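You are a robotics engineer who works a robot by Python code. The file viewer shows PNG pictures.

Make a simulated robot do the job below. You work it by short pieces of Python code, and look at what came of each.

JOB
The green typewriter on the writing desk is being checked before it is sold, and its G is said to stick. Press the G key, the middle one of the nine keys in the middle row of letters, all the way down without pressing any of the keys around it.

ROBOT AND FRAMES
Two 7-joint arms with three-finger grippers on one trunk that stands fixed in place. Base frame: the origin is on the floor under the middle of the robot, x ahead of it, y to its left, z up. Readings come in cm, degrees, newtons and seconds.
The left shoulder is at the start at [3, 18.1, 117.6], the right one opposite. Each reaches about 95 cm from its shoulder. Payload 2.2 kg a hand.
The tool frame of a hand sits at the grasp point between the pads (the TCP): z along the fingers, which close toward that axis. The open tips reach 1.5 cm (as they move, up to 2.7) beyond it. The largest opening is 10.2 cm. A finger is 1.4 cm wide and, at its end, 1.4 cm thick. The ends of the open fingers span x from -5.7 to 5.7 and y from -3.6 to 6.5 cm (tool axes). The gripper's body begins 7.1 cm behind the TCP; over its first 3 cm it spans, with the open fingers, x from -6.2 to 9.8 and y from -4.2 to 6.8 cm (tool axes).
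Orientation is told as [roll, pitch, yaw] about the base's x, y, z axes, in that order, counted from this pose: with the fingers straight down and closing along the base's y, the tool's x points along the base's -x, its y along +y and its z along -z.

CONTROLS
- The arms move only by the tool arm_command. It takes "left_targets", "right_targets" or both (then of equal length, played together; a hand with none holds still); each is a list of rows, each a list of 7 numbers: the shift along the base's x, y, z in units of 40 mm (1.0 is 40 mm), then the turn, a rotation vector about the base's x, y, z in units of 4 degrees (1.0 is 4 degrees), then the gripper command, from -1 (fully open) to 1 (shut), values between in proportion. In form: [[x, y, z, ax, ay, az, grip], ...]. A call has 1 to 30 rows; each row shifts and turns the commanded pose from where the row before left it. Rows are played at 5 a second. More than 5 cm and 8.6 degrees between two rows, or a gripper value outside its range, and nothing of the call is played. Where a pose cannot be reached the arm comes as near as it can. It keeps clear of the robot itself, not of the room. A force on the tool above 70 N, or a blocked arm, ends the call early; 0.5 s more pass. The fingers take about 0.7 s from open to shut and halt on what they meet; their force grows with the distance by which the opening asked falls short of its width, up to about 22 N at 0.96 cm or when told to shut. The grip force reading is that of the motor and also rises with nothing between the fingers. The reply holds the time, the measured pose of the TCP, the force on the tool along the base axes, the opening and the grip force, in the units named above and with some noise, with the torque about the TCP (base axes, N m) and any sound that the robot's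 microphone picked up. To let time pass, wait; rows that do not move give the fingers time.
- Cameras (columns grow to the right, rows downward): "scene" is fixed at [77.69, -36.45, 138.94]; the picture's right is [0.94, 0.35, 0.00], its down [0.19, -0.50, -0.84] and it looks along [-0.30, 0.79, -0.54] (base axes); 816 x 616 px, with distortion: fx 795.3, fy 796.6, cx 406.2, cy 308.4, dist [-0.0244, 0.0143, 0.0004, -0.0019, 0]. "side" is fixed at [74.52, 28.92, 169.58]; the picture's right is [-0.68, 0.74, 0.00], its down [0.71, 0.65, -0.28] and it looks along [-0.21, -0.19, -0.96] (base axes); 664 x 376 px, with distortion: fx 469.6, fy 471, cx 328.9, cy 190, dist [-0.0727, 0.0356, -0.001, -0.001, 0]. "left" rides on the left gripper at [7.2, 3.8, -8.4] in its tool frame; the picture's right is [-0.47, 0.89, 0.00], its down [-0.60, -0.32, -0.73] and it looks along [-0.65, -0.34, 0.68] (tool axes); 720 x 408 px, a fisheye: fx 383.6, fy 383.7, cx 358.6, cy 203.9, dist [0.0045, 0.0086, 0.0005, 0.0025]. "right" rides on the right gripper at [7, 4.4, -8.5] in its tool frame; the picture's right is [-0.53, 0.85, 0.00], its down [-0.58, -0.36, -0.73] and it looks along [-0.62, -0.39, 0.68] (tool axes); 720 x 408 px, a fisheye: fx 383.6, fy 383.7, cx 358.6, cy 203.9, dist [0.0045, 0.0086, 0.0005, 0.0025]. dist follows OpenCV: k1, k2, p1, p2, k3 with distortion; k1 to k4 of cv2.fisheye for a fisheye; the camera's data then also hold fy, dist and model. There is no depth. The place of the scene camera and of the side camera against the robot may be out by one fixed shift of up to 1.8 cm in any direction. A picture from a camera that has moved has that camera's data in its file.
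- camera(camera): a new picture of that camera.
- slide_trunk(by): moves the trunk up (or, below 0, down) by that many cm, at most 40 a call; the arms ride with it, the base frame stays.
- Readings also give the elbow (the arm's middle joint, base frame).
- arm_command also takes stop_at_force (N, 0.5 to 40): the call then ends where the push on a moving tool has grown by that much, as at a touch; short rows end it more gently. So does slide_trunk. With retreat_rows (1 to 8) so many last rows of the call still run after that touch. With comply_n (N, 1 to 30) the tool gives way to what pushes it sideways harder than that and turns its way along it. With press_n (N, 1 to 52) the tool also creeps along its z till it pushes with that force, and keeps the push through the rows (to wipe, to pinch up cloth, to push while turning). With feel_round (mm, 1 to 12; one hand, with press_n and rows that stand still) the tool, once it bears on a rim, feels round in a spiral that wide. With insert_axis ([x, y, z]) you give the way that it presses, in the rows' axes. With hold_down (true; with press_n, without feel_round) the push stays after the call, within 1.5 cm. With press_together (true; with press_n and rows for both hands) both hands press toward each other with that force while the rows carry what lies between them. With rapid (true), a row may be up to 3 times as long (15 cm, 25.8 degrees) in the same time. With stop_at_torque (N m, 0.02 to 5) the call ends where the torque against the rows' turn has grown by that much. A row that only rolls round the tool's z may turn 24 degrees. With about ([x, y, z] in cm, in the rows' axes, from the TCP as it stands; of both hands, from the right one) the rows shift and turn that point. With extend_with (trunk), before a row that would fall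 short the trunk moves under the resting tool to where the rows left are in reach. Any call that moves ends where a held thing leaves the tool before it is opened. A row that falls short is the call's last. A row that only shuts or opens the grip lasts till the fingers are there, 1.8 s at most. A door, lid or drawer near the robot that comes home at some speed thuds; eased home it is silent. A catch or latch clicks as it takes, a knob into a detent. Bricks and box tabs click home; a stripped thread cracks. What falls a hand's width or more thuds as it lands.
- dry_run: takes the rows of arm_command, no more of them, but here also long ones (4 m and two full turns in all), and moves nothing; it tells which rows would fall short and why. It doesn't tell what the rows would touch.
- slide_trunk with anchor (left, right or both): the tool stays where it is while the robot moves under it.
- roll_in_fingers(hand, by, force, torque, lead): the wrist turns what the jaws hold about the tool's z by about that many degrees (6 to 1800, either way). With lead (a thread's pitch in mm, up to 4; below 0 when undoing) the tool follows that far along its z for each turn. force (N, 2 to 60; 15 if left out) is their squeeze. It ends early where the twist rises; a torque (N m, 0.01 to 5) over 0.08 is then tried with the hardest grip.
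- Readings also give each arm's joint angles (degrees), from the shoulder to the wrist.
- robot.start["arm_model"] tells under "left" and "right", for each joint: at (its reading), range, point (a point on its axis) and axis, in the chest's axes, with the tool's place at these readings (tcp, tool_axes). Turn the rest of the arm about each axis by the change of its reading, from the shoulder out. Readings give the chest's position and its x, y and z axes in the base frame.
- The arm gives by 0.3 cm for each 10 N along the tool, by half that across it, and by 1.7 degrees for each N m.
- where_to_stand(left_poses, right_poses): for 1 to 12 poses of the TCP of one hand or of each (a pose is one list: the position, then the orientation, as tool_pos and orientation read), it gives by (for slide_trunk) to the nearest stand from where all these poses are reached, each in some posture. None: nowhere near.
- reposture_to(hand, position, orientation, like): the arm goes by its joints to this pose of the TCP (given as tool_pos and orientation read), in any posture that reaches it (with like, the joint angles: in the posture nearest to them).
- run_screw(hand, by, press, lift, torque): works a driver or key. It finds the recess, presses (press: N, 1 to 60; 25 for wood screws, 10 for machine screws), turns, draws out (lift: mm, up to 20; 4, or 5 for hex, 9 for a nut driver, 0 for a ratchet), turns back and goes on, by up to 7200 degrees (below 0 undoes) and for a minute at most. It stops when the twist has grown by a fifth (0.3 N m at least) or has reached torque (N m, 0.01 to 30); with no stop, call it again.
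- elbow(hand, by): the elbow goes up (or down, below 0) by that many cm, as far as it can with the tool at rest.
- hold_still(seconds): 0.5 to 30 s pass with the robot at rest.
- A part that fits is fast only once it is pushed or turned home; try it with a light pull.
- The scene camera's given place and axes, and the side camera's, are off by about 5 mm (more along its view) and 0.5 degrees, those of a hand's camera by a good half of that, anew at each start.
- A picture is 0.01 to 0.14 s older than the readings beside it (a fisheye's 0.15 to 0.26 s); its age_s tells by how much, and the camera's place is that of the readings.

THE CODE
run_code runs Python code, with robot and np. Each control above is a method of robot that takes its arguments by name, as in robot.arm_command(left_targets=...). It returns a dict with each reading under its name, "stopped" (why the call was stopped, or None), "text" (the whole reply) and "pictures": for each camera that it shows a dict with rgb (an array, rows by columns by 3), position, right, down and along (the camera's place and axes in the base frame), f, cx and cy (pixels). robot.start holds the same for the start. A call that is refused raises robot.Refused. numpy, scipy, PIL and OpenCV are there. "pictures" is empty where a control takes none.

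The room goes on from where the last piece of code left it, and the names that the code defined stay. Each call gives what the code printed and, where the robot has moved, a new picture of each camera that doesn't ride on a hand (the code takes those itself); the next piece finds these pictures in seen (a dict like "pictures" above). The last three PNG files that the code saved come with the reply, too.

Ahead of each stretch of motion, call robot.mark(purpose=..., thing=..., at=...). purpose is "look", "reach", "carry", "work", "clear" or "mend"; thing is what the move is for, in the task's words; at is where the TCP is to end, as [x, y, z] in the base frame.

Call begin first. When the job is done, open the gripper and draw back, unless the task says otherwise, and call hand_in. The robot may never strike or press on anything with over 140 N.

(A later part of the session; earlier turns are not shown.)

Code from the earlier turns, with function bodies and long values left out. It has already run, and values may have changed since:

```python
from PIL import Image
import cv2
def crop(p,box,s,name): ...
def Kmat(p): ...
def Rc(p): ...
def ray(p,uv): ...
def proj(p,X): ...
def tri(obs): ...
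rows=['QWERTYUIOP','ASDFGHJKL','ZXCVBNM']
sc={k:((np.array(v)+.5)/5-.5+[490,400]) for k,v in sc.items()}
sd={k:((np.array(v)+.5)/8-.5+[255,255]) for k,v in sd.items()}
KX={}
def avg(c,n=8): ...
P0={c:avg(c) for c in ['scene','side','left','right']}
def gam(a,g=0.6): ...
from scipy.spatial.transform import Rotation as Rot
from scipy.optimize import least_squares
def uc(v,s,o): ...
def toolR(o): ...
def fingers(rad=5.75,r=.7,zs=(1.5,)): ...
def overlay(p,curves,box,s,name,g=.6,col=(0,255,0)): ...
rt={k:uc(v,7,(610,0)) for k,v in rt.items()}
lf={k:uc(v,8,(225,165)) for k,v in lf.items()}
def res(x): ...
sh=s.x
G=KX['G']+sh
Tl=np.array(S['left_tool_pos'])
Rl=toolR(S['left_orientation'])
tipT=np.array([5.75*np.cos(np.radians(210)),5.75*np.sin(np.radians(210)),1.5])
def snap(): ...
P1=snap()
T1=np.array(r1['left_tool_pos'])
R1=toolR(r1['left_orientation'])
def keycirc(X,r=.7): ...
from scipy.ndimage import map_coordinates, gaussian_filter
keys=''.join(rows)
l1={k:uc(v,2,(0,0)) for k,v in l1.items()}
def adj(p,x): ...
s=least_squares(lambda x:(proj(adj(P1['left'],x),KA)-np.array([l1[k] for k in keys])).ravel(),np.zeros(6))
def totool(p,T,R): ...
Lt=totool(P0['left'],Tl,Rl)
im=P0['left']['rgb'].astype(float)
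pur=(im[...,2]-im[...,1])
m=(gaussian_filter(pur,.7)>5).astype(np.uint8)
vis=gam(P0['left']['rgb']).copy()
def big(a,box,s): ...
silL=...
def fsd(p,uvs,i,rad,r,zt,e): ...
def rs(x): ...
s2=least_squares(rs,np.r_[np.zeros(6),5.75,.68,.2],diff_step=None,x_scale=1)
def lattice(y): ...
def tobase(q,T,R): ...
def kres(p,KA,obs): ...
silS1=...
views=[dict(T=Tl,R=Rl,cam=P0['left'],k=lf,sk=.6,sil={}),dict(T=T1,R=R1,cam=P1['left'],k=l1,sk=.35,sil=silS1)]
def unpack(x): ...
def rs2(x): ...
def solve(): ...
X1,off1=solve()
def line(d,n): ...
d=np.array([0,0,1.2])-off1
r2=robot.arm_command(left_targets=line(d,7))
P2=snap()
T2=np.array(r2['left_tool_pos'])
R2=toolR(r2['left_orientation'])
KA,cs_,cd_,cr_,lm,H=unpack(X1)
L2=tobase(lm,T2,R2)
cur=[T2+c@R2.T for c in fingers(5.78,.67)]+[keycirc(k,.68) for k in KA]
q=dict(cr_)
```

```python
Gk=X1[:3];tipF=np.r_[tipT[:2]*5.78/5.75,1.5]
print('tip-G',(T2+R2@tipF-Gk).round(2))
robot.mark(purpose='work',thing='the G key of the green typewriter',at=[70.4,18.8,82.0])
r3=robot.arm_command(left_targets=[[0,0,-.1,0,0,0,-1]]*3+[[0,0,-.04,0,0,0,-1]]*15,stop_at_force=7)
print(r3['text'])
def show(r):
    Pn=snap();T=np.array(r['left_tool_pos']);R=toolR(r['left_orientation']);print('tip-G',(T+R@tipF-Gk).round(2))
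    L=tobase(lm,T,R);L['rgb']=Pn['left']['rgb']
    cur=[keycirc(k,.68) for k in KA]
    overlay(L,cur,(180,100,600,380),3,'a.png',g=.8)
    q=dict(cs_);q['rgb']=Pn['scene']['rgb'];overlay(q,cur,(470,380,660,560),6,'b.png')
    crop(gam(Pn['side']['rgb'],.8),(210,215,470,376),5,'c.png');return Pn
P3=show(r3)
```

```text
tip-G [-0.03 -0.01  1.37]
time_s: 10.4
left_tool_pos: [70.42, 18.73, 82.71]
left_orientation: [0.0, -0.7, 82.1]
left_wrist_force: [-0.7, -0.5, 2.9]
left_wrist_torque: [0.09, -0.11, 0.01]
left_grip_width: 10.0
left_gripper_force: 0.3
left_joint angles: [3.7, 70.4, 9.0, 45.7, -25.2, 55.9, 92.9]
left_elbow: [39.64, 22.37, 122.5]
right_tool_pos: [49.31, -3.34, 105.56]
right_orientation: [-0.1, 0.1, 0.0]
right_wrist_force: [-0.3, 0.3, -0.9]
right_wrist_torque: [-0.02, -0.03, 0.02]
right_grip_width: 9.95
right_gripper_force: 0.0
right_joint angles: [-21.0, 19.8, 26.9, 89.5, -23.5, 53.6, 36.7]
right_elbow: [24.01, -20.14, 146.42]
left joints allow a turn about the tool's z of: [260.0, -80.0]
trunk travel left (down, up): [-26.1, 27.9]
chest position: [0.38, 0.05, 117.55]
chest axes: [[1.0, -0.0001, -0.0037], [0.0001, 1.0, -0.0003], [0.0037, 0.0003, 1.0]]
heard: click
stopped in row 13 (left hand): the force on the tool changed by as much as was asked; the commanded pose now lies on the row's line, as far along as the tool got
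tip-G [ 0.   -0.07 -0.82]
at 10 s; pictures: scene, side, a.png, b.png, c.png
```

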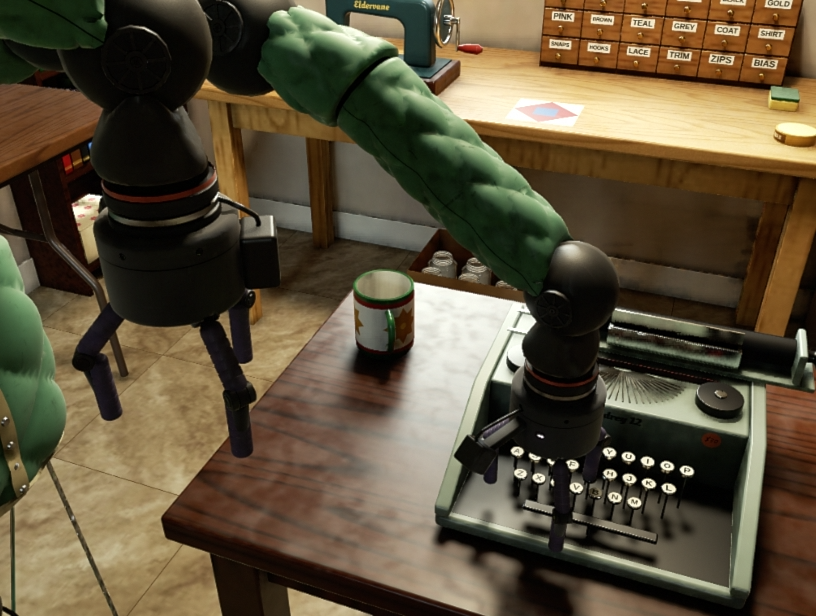

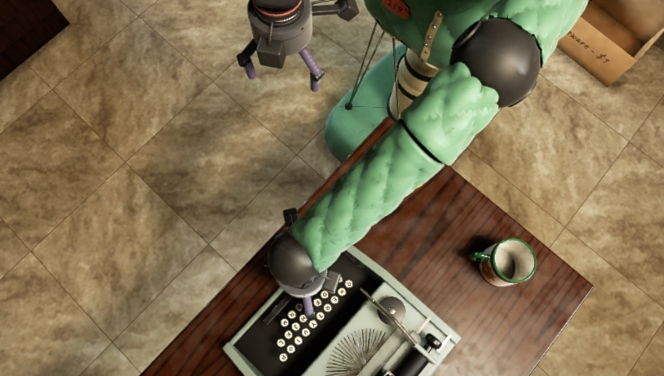

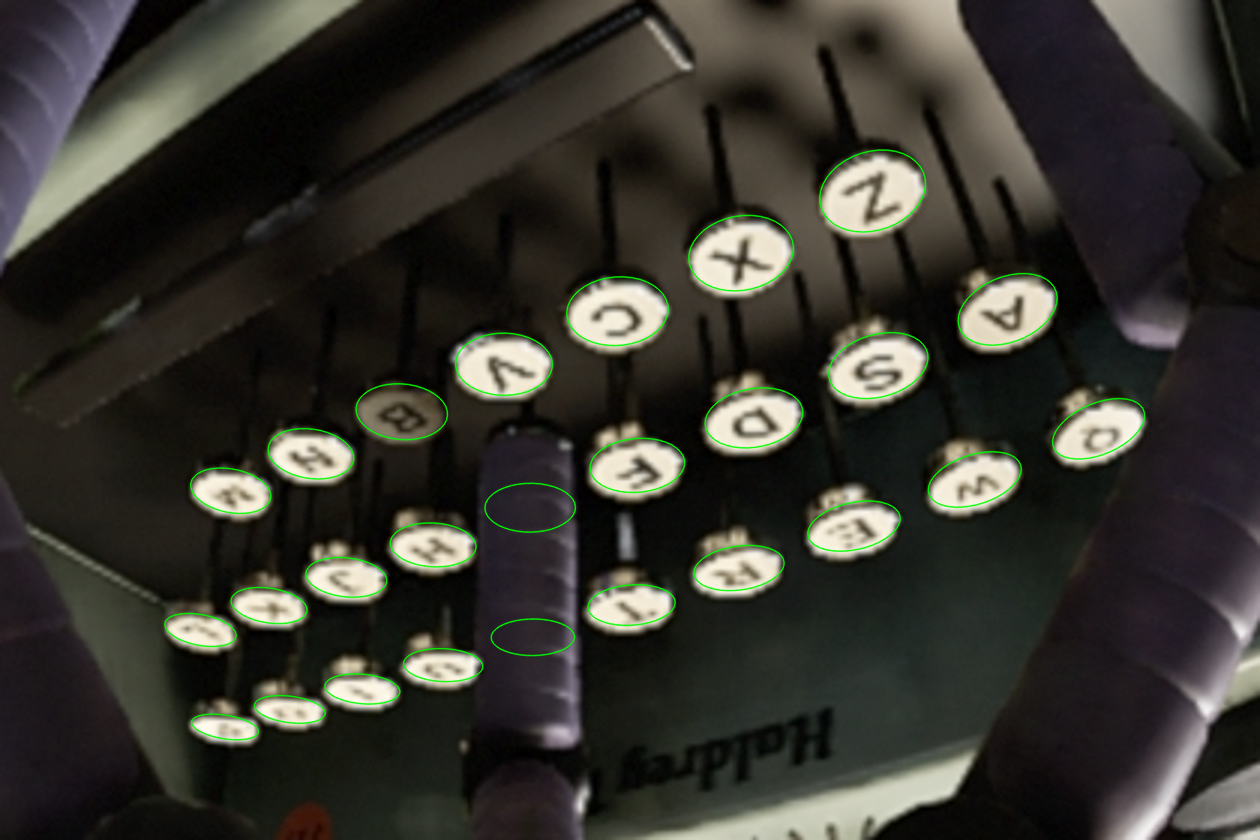

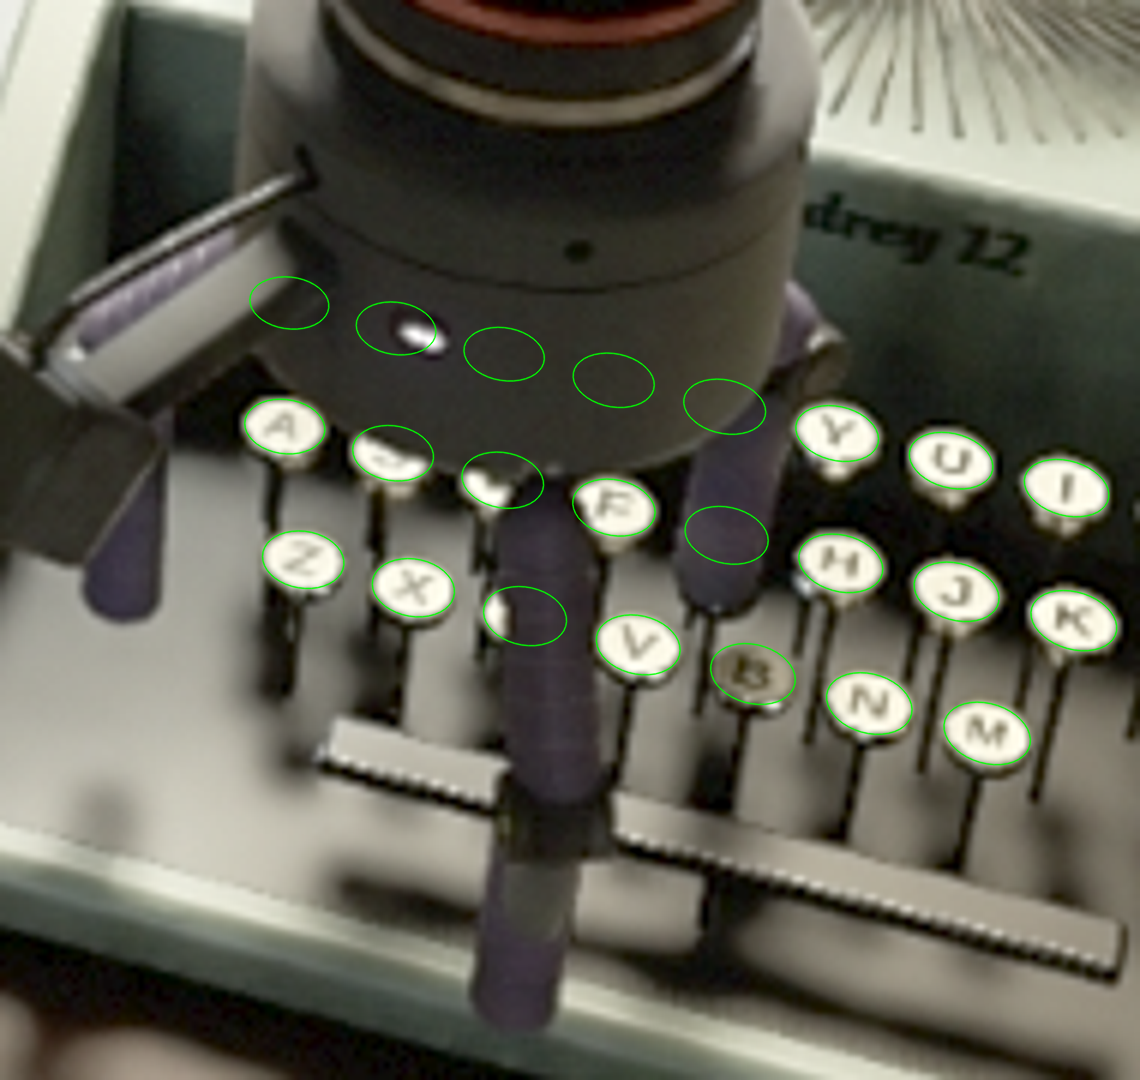

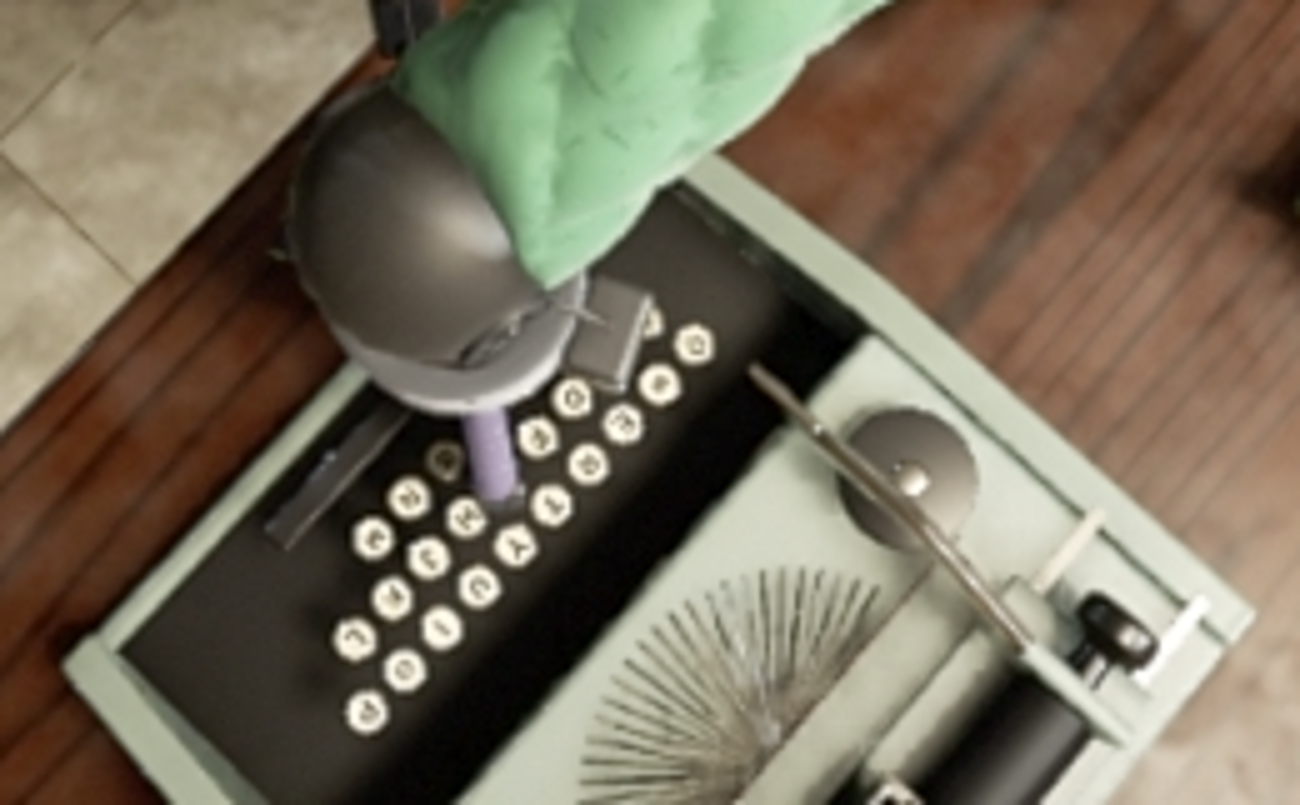

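```python
dz=[.2,.4,.6,.8,1.1,1.6,2.2,2.6,2.6,2.3,1.8,1.2,.6,.2]
T3=np.array(r3['left_tool_pos'])
robot.mark(purpose='clear',thing='the G key of the green typewriter',at=[float(a) for a in (T3+[0,0,sum(dz)]).round(1)])
r4=robot.arm_command(left_targets=[[0,0,z/4,0,0,0,-1] for z in dz])
print(r4['text'])
P4=snap()
cur=[keycirc(k,.68) for k in KA]
q=dict(cs_);q['rgb']=P4['scene']['rgb'];overlay(q,cur,(490,400,720,560),5,'a.png')
Image.fromarray(np.hstack([big(gam(P0['scene']['rgb'],.8),(420,270,816,616),2),big(gam(P4['scene']['rgb'],.8),(420,270,816,616),2)])).save('b.png')
Image.fromarray(np.hstack([big(p['side']['rgb'],(340,270,470,376),4) for p in (P0,P3,P4)])).save('c.png')
```

```text
time_s: 13.9
left_tool_pos: [70.38, 18.72, 100.99]
left_orientation: [0.1, -0.1, 82.1]
left_wrist_force: [-0.2, -0.2, -0.5]
left_wrist_torque: [0.01, 0.0, 0.04]
left_grip_width: 10.0
left_gripper_force: 0.1
left_joint angles: [-1.6, 55.4, 6.2, 51.1, -21.7, 69.3, 91.7]
left_elbow: [36.9, 22.96, 133.23]
right_tool_pos: [49.3, -3.31, 105.56]
right_orientation: [-0.1, 0.1, 0.0]
right_wrist_force: [0.3, 0.7, -0.6]
right_wrist_torque: [0.02, -0.01, 0.01]
right_grip_width: 9.95
right_gripper_force: 0.1
right_joint angles: [-21.1, 19.7, 27.0, 89.6, -23.5, 53.6, 36.8]
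right_elbow: [24.0, -19.99, 146.48]
left joints allow a turn about the tool's z of: [260.0, -80.0]
trunk travel left (down, up): [-26.1, 27.9]
chest position: [0.39, 0.07, 117.55]
chest axes: [[1.0, 0.0, -0.0038], [0.0, 1.0, -0.0004], [0.0038, 0.0004, 1.0]]
at 14 s; pictures: scene, side, a.png, b.png, c.png
```

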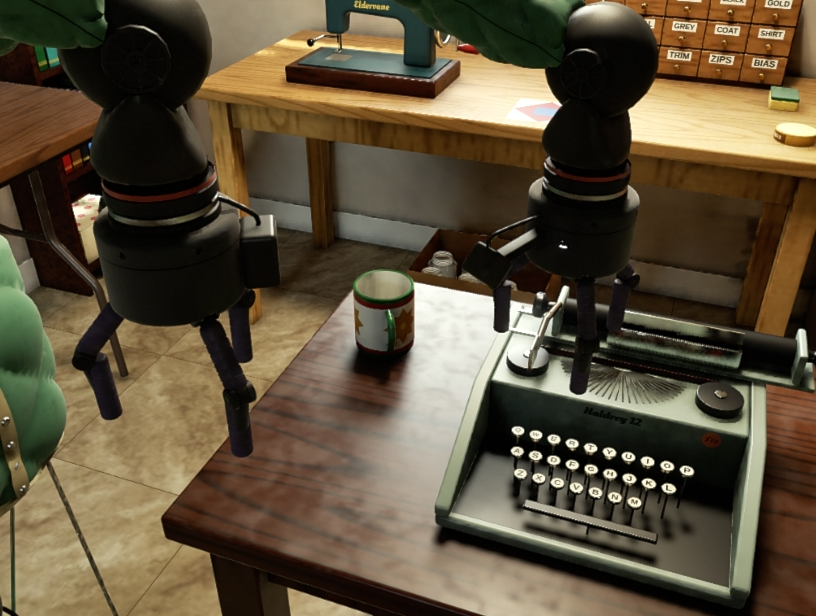

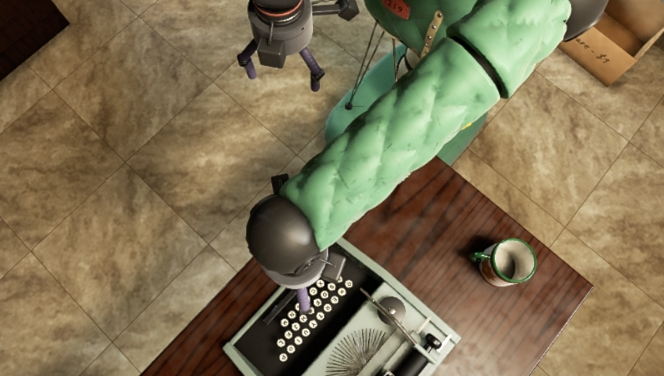

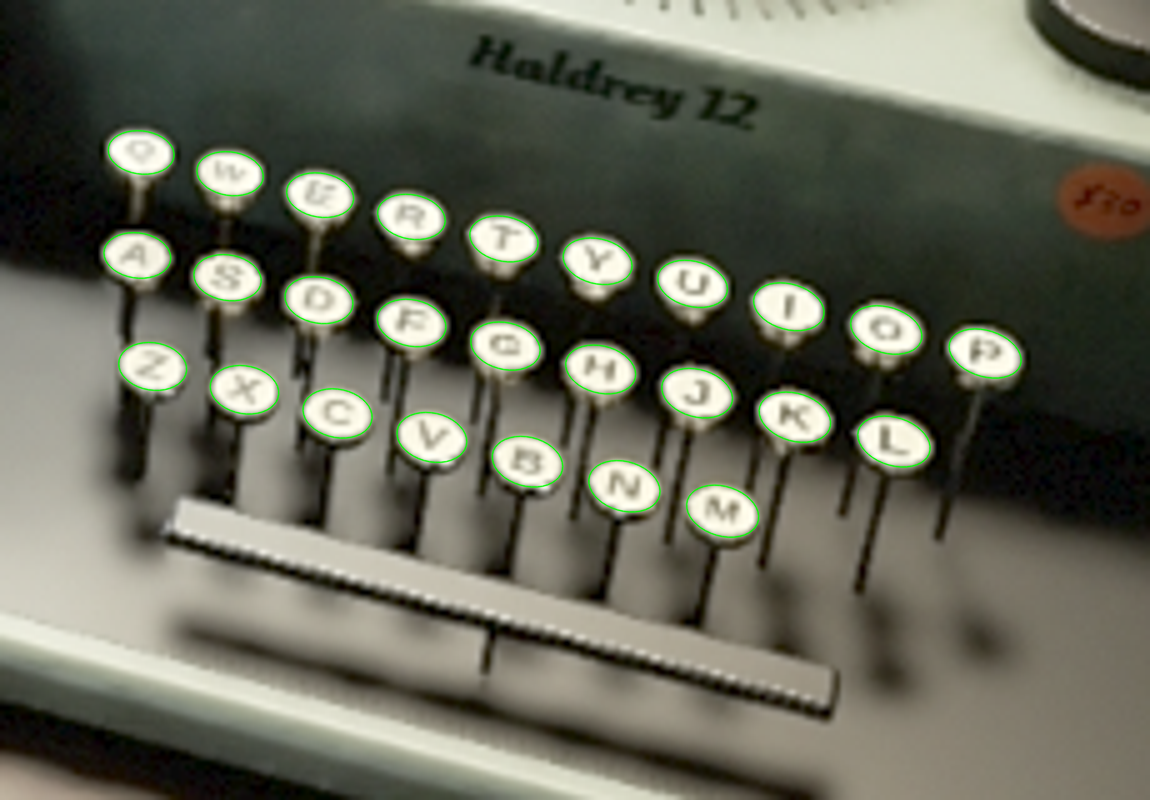

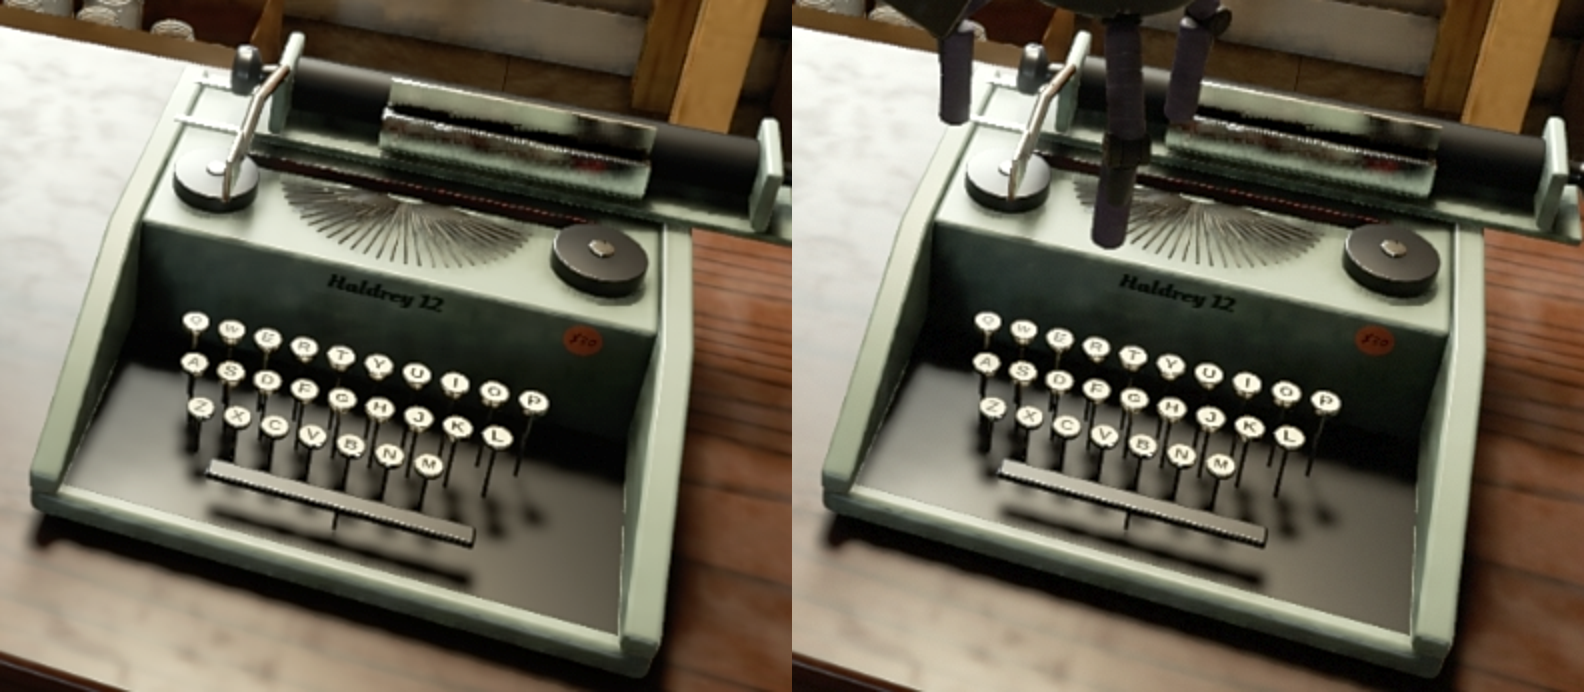

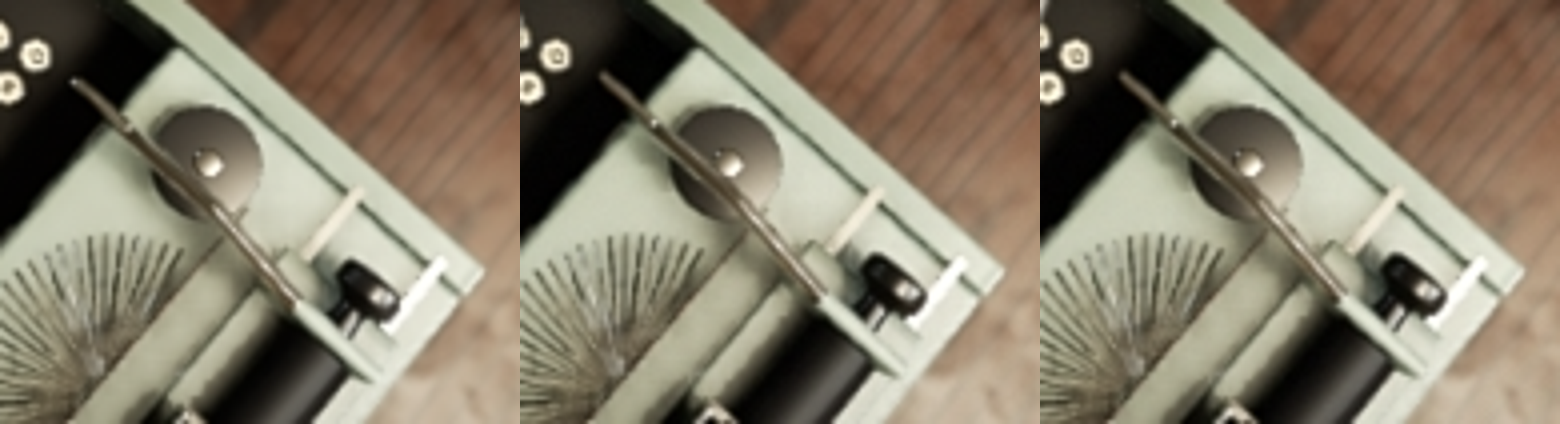

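Request:
hand_in()

```text
Handed in.
```

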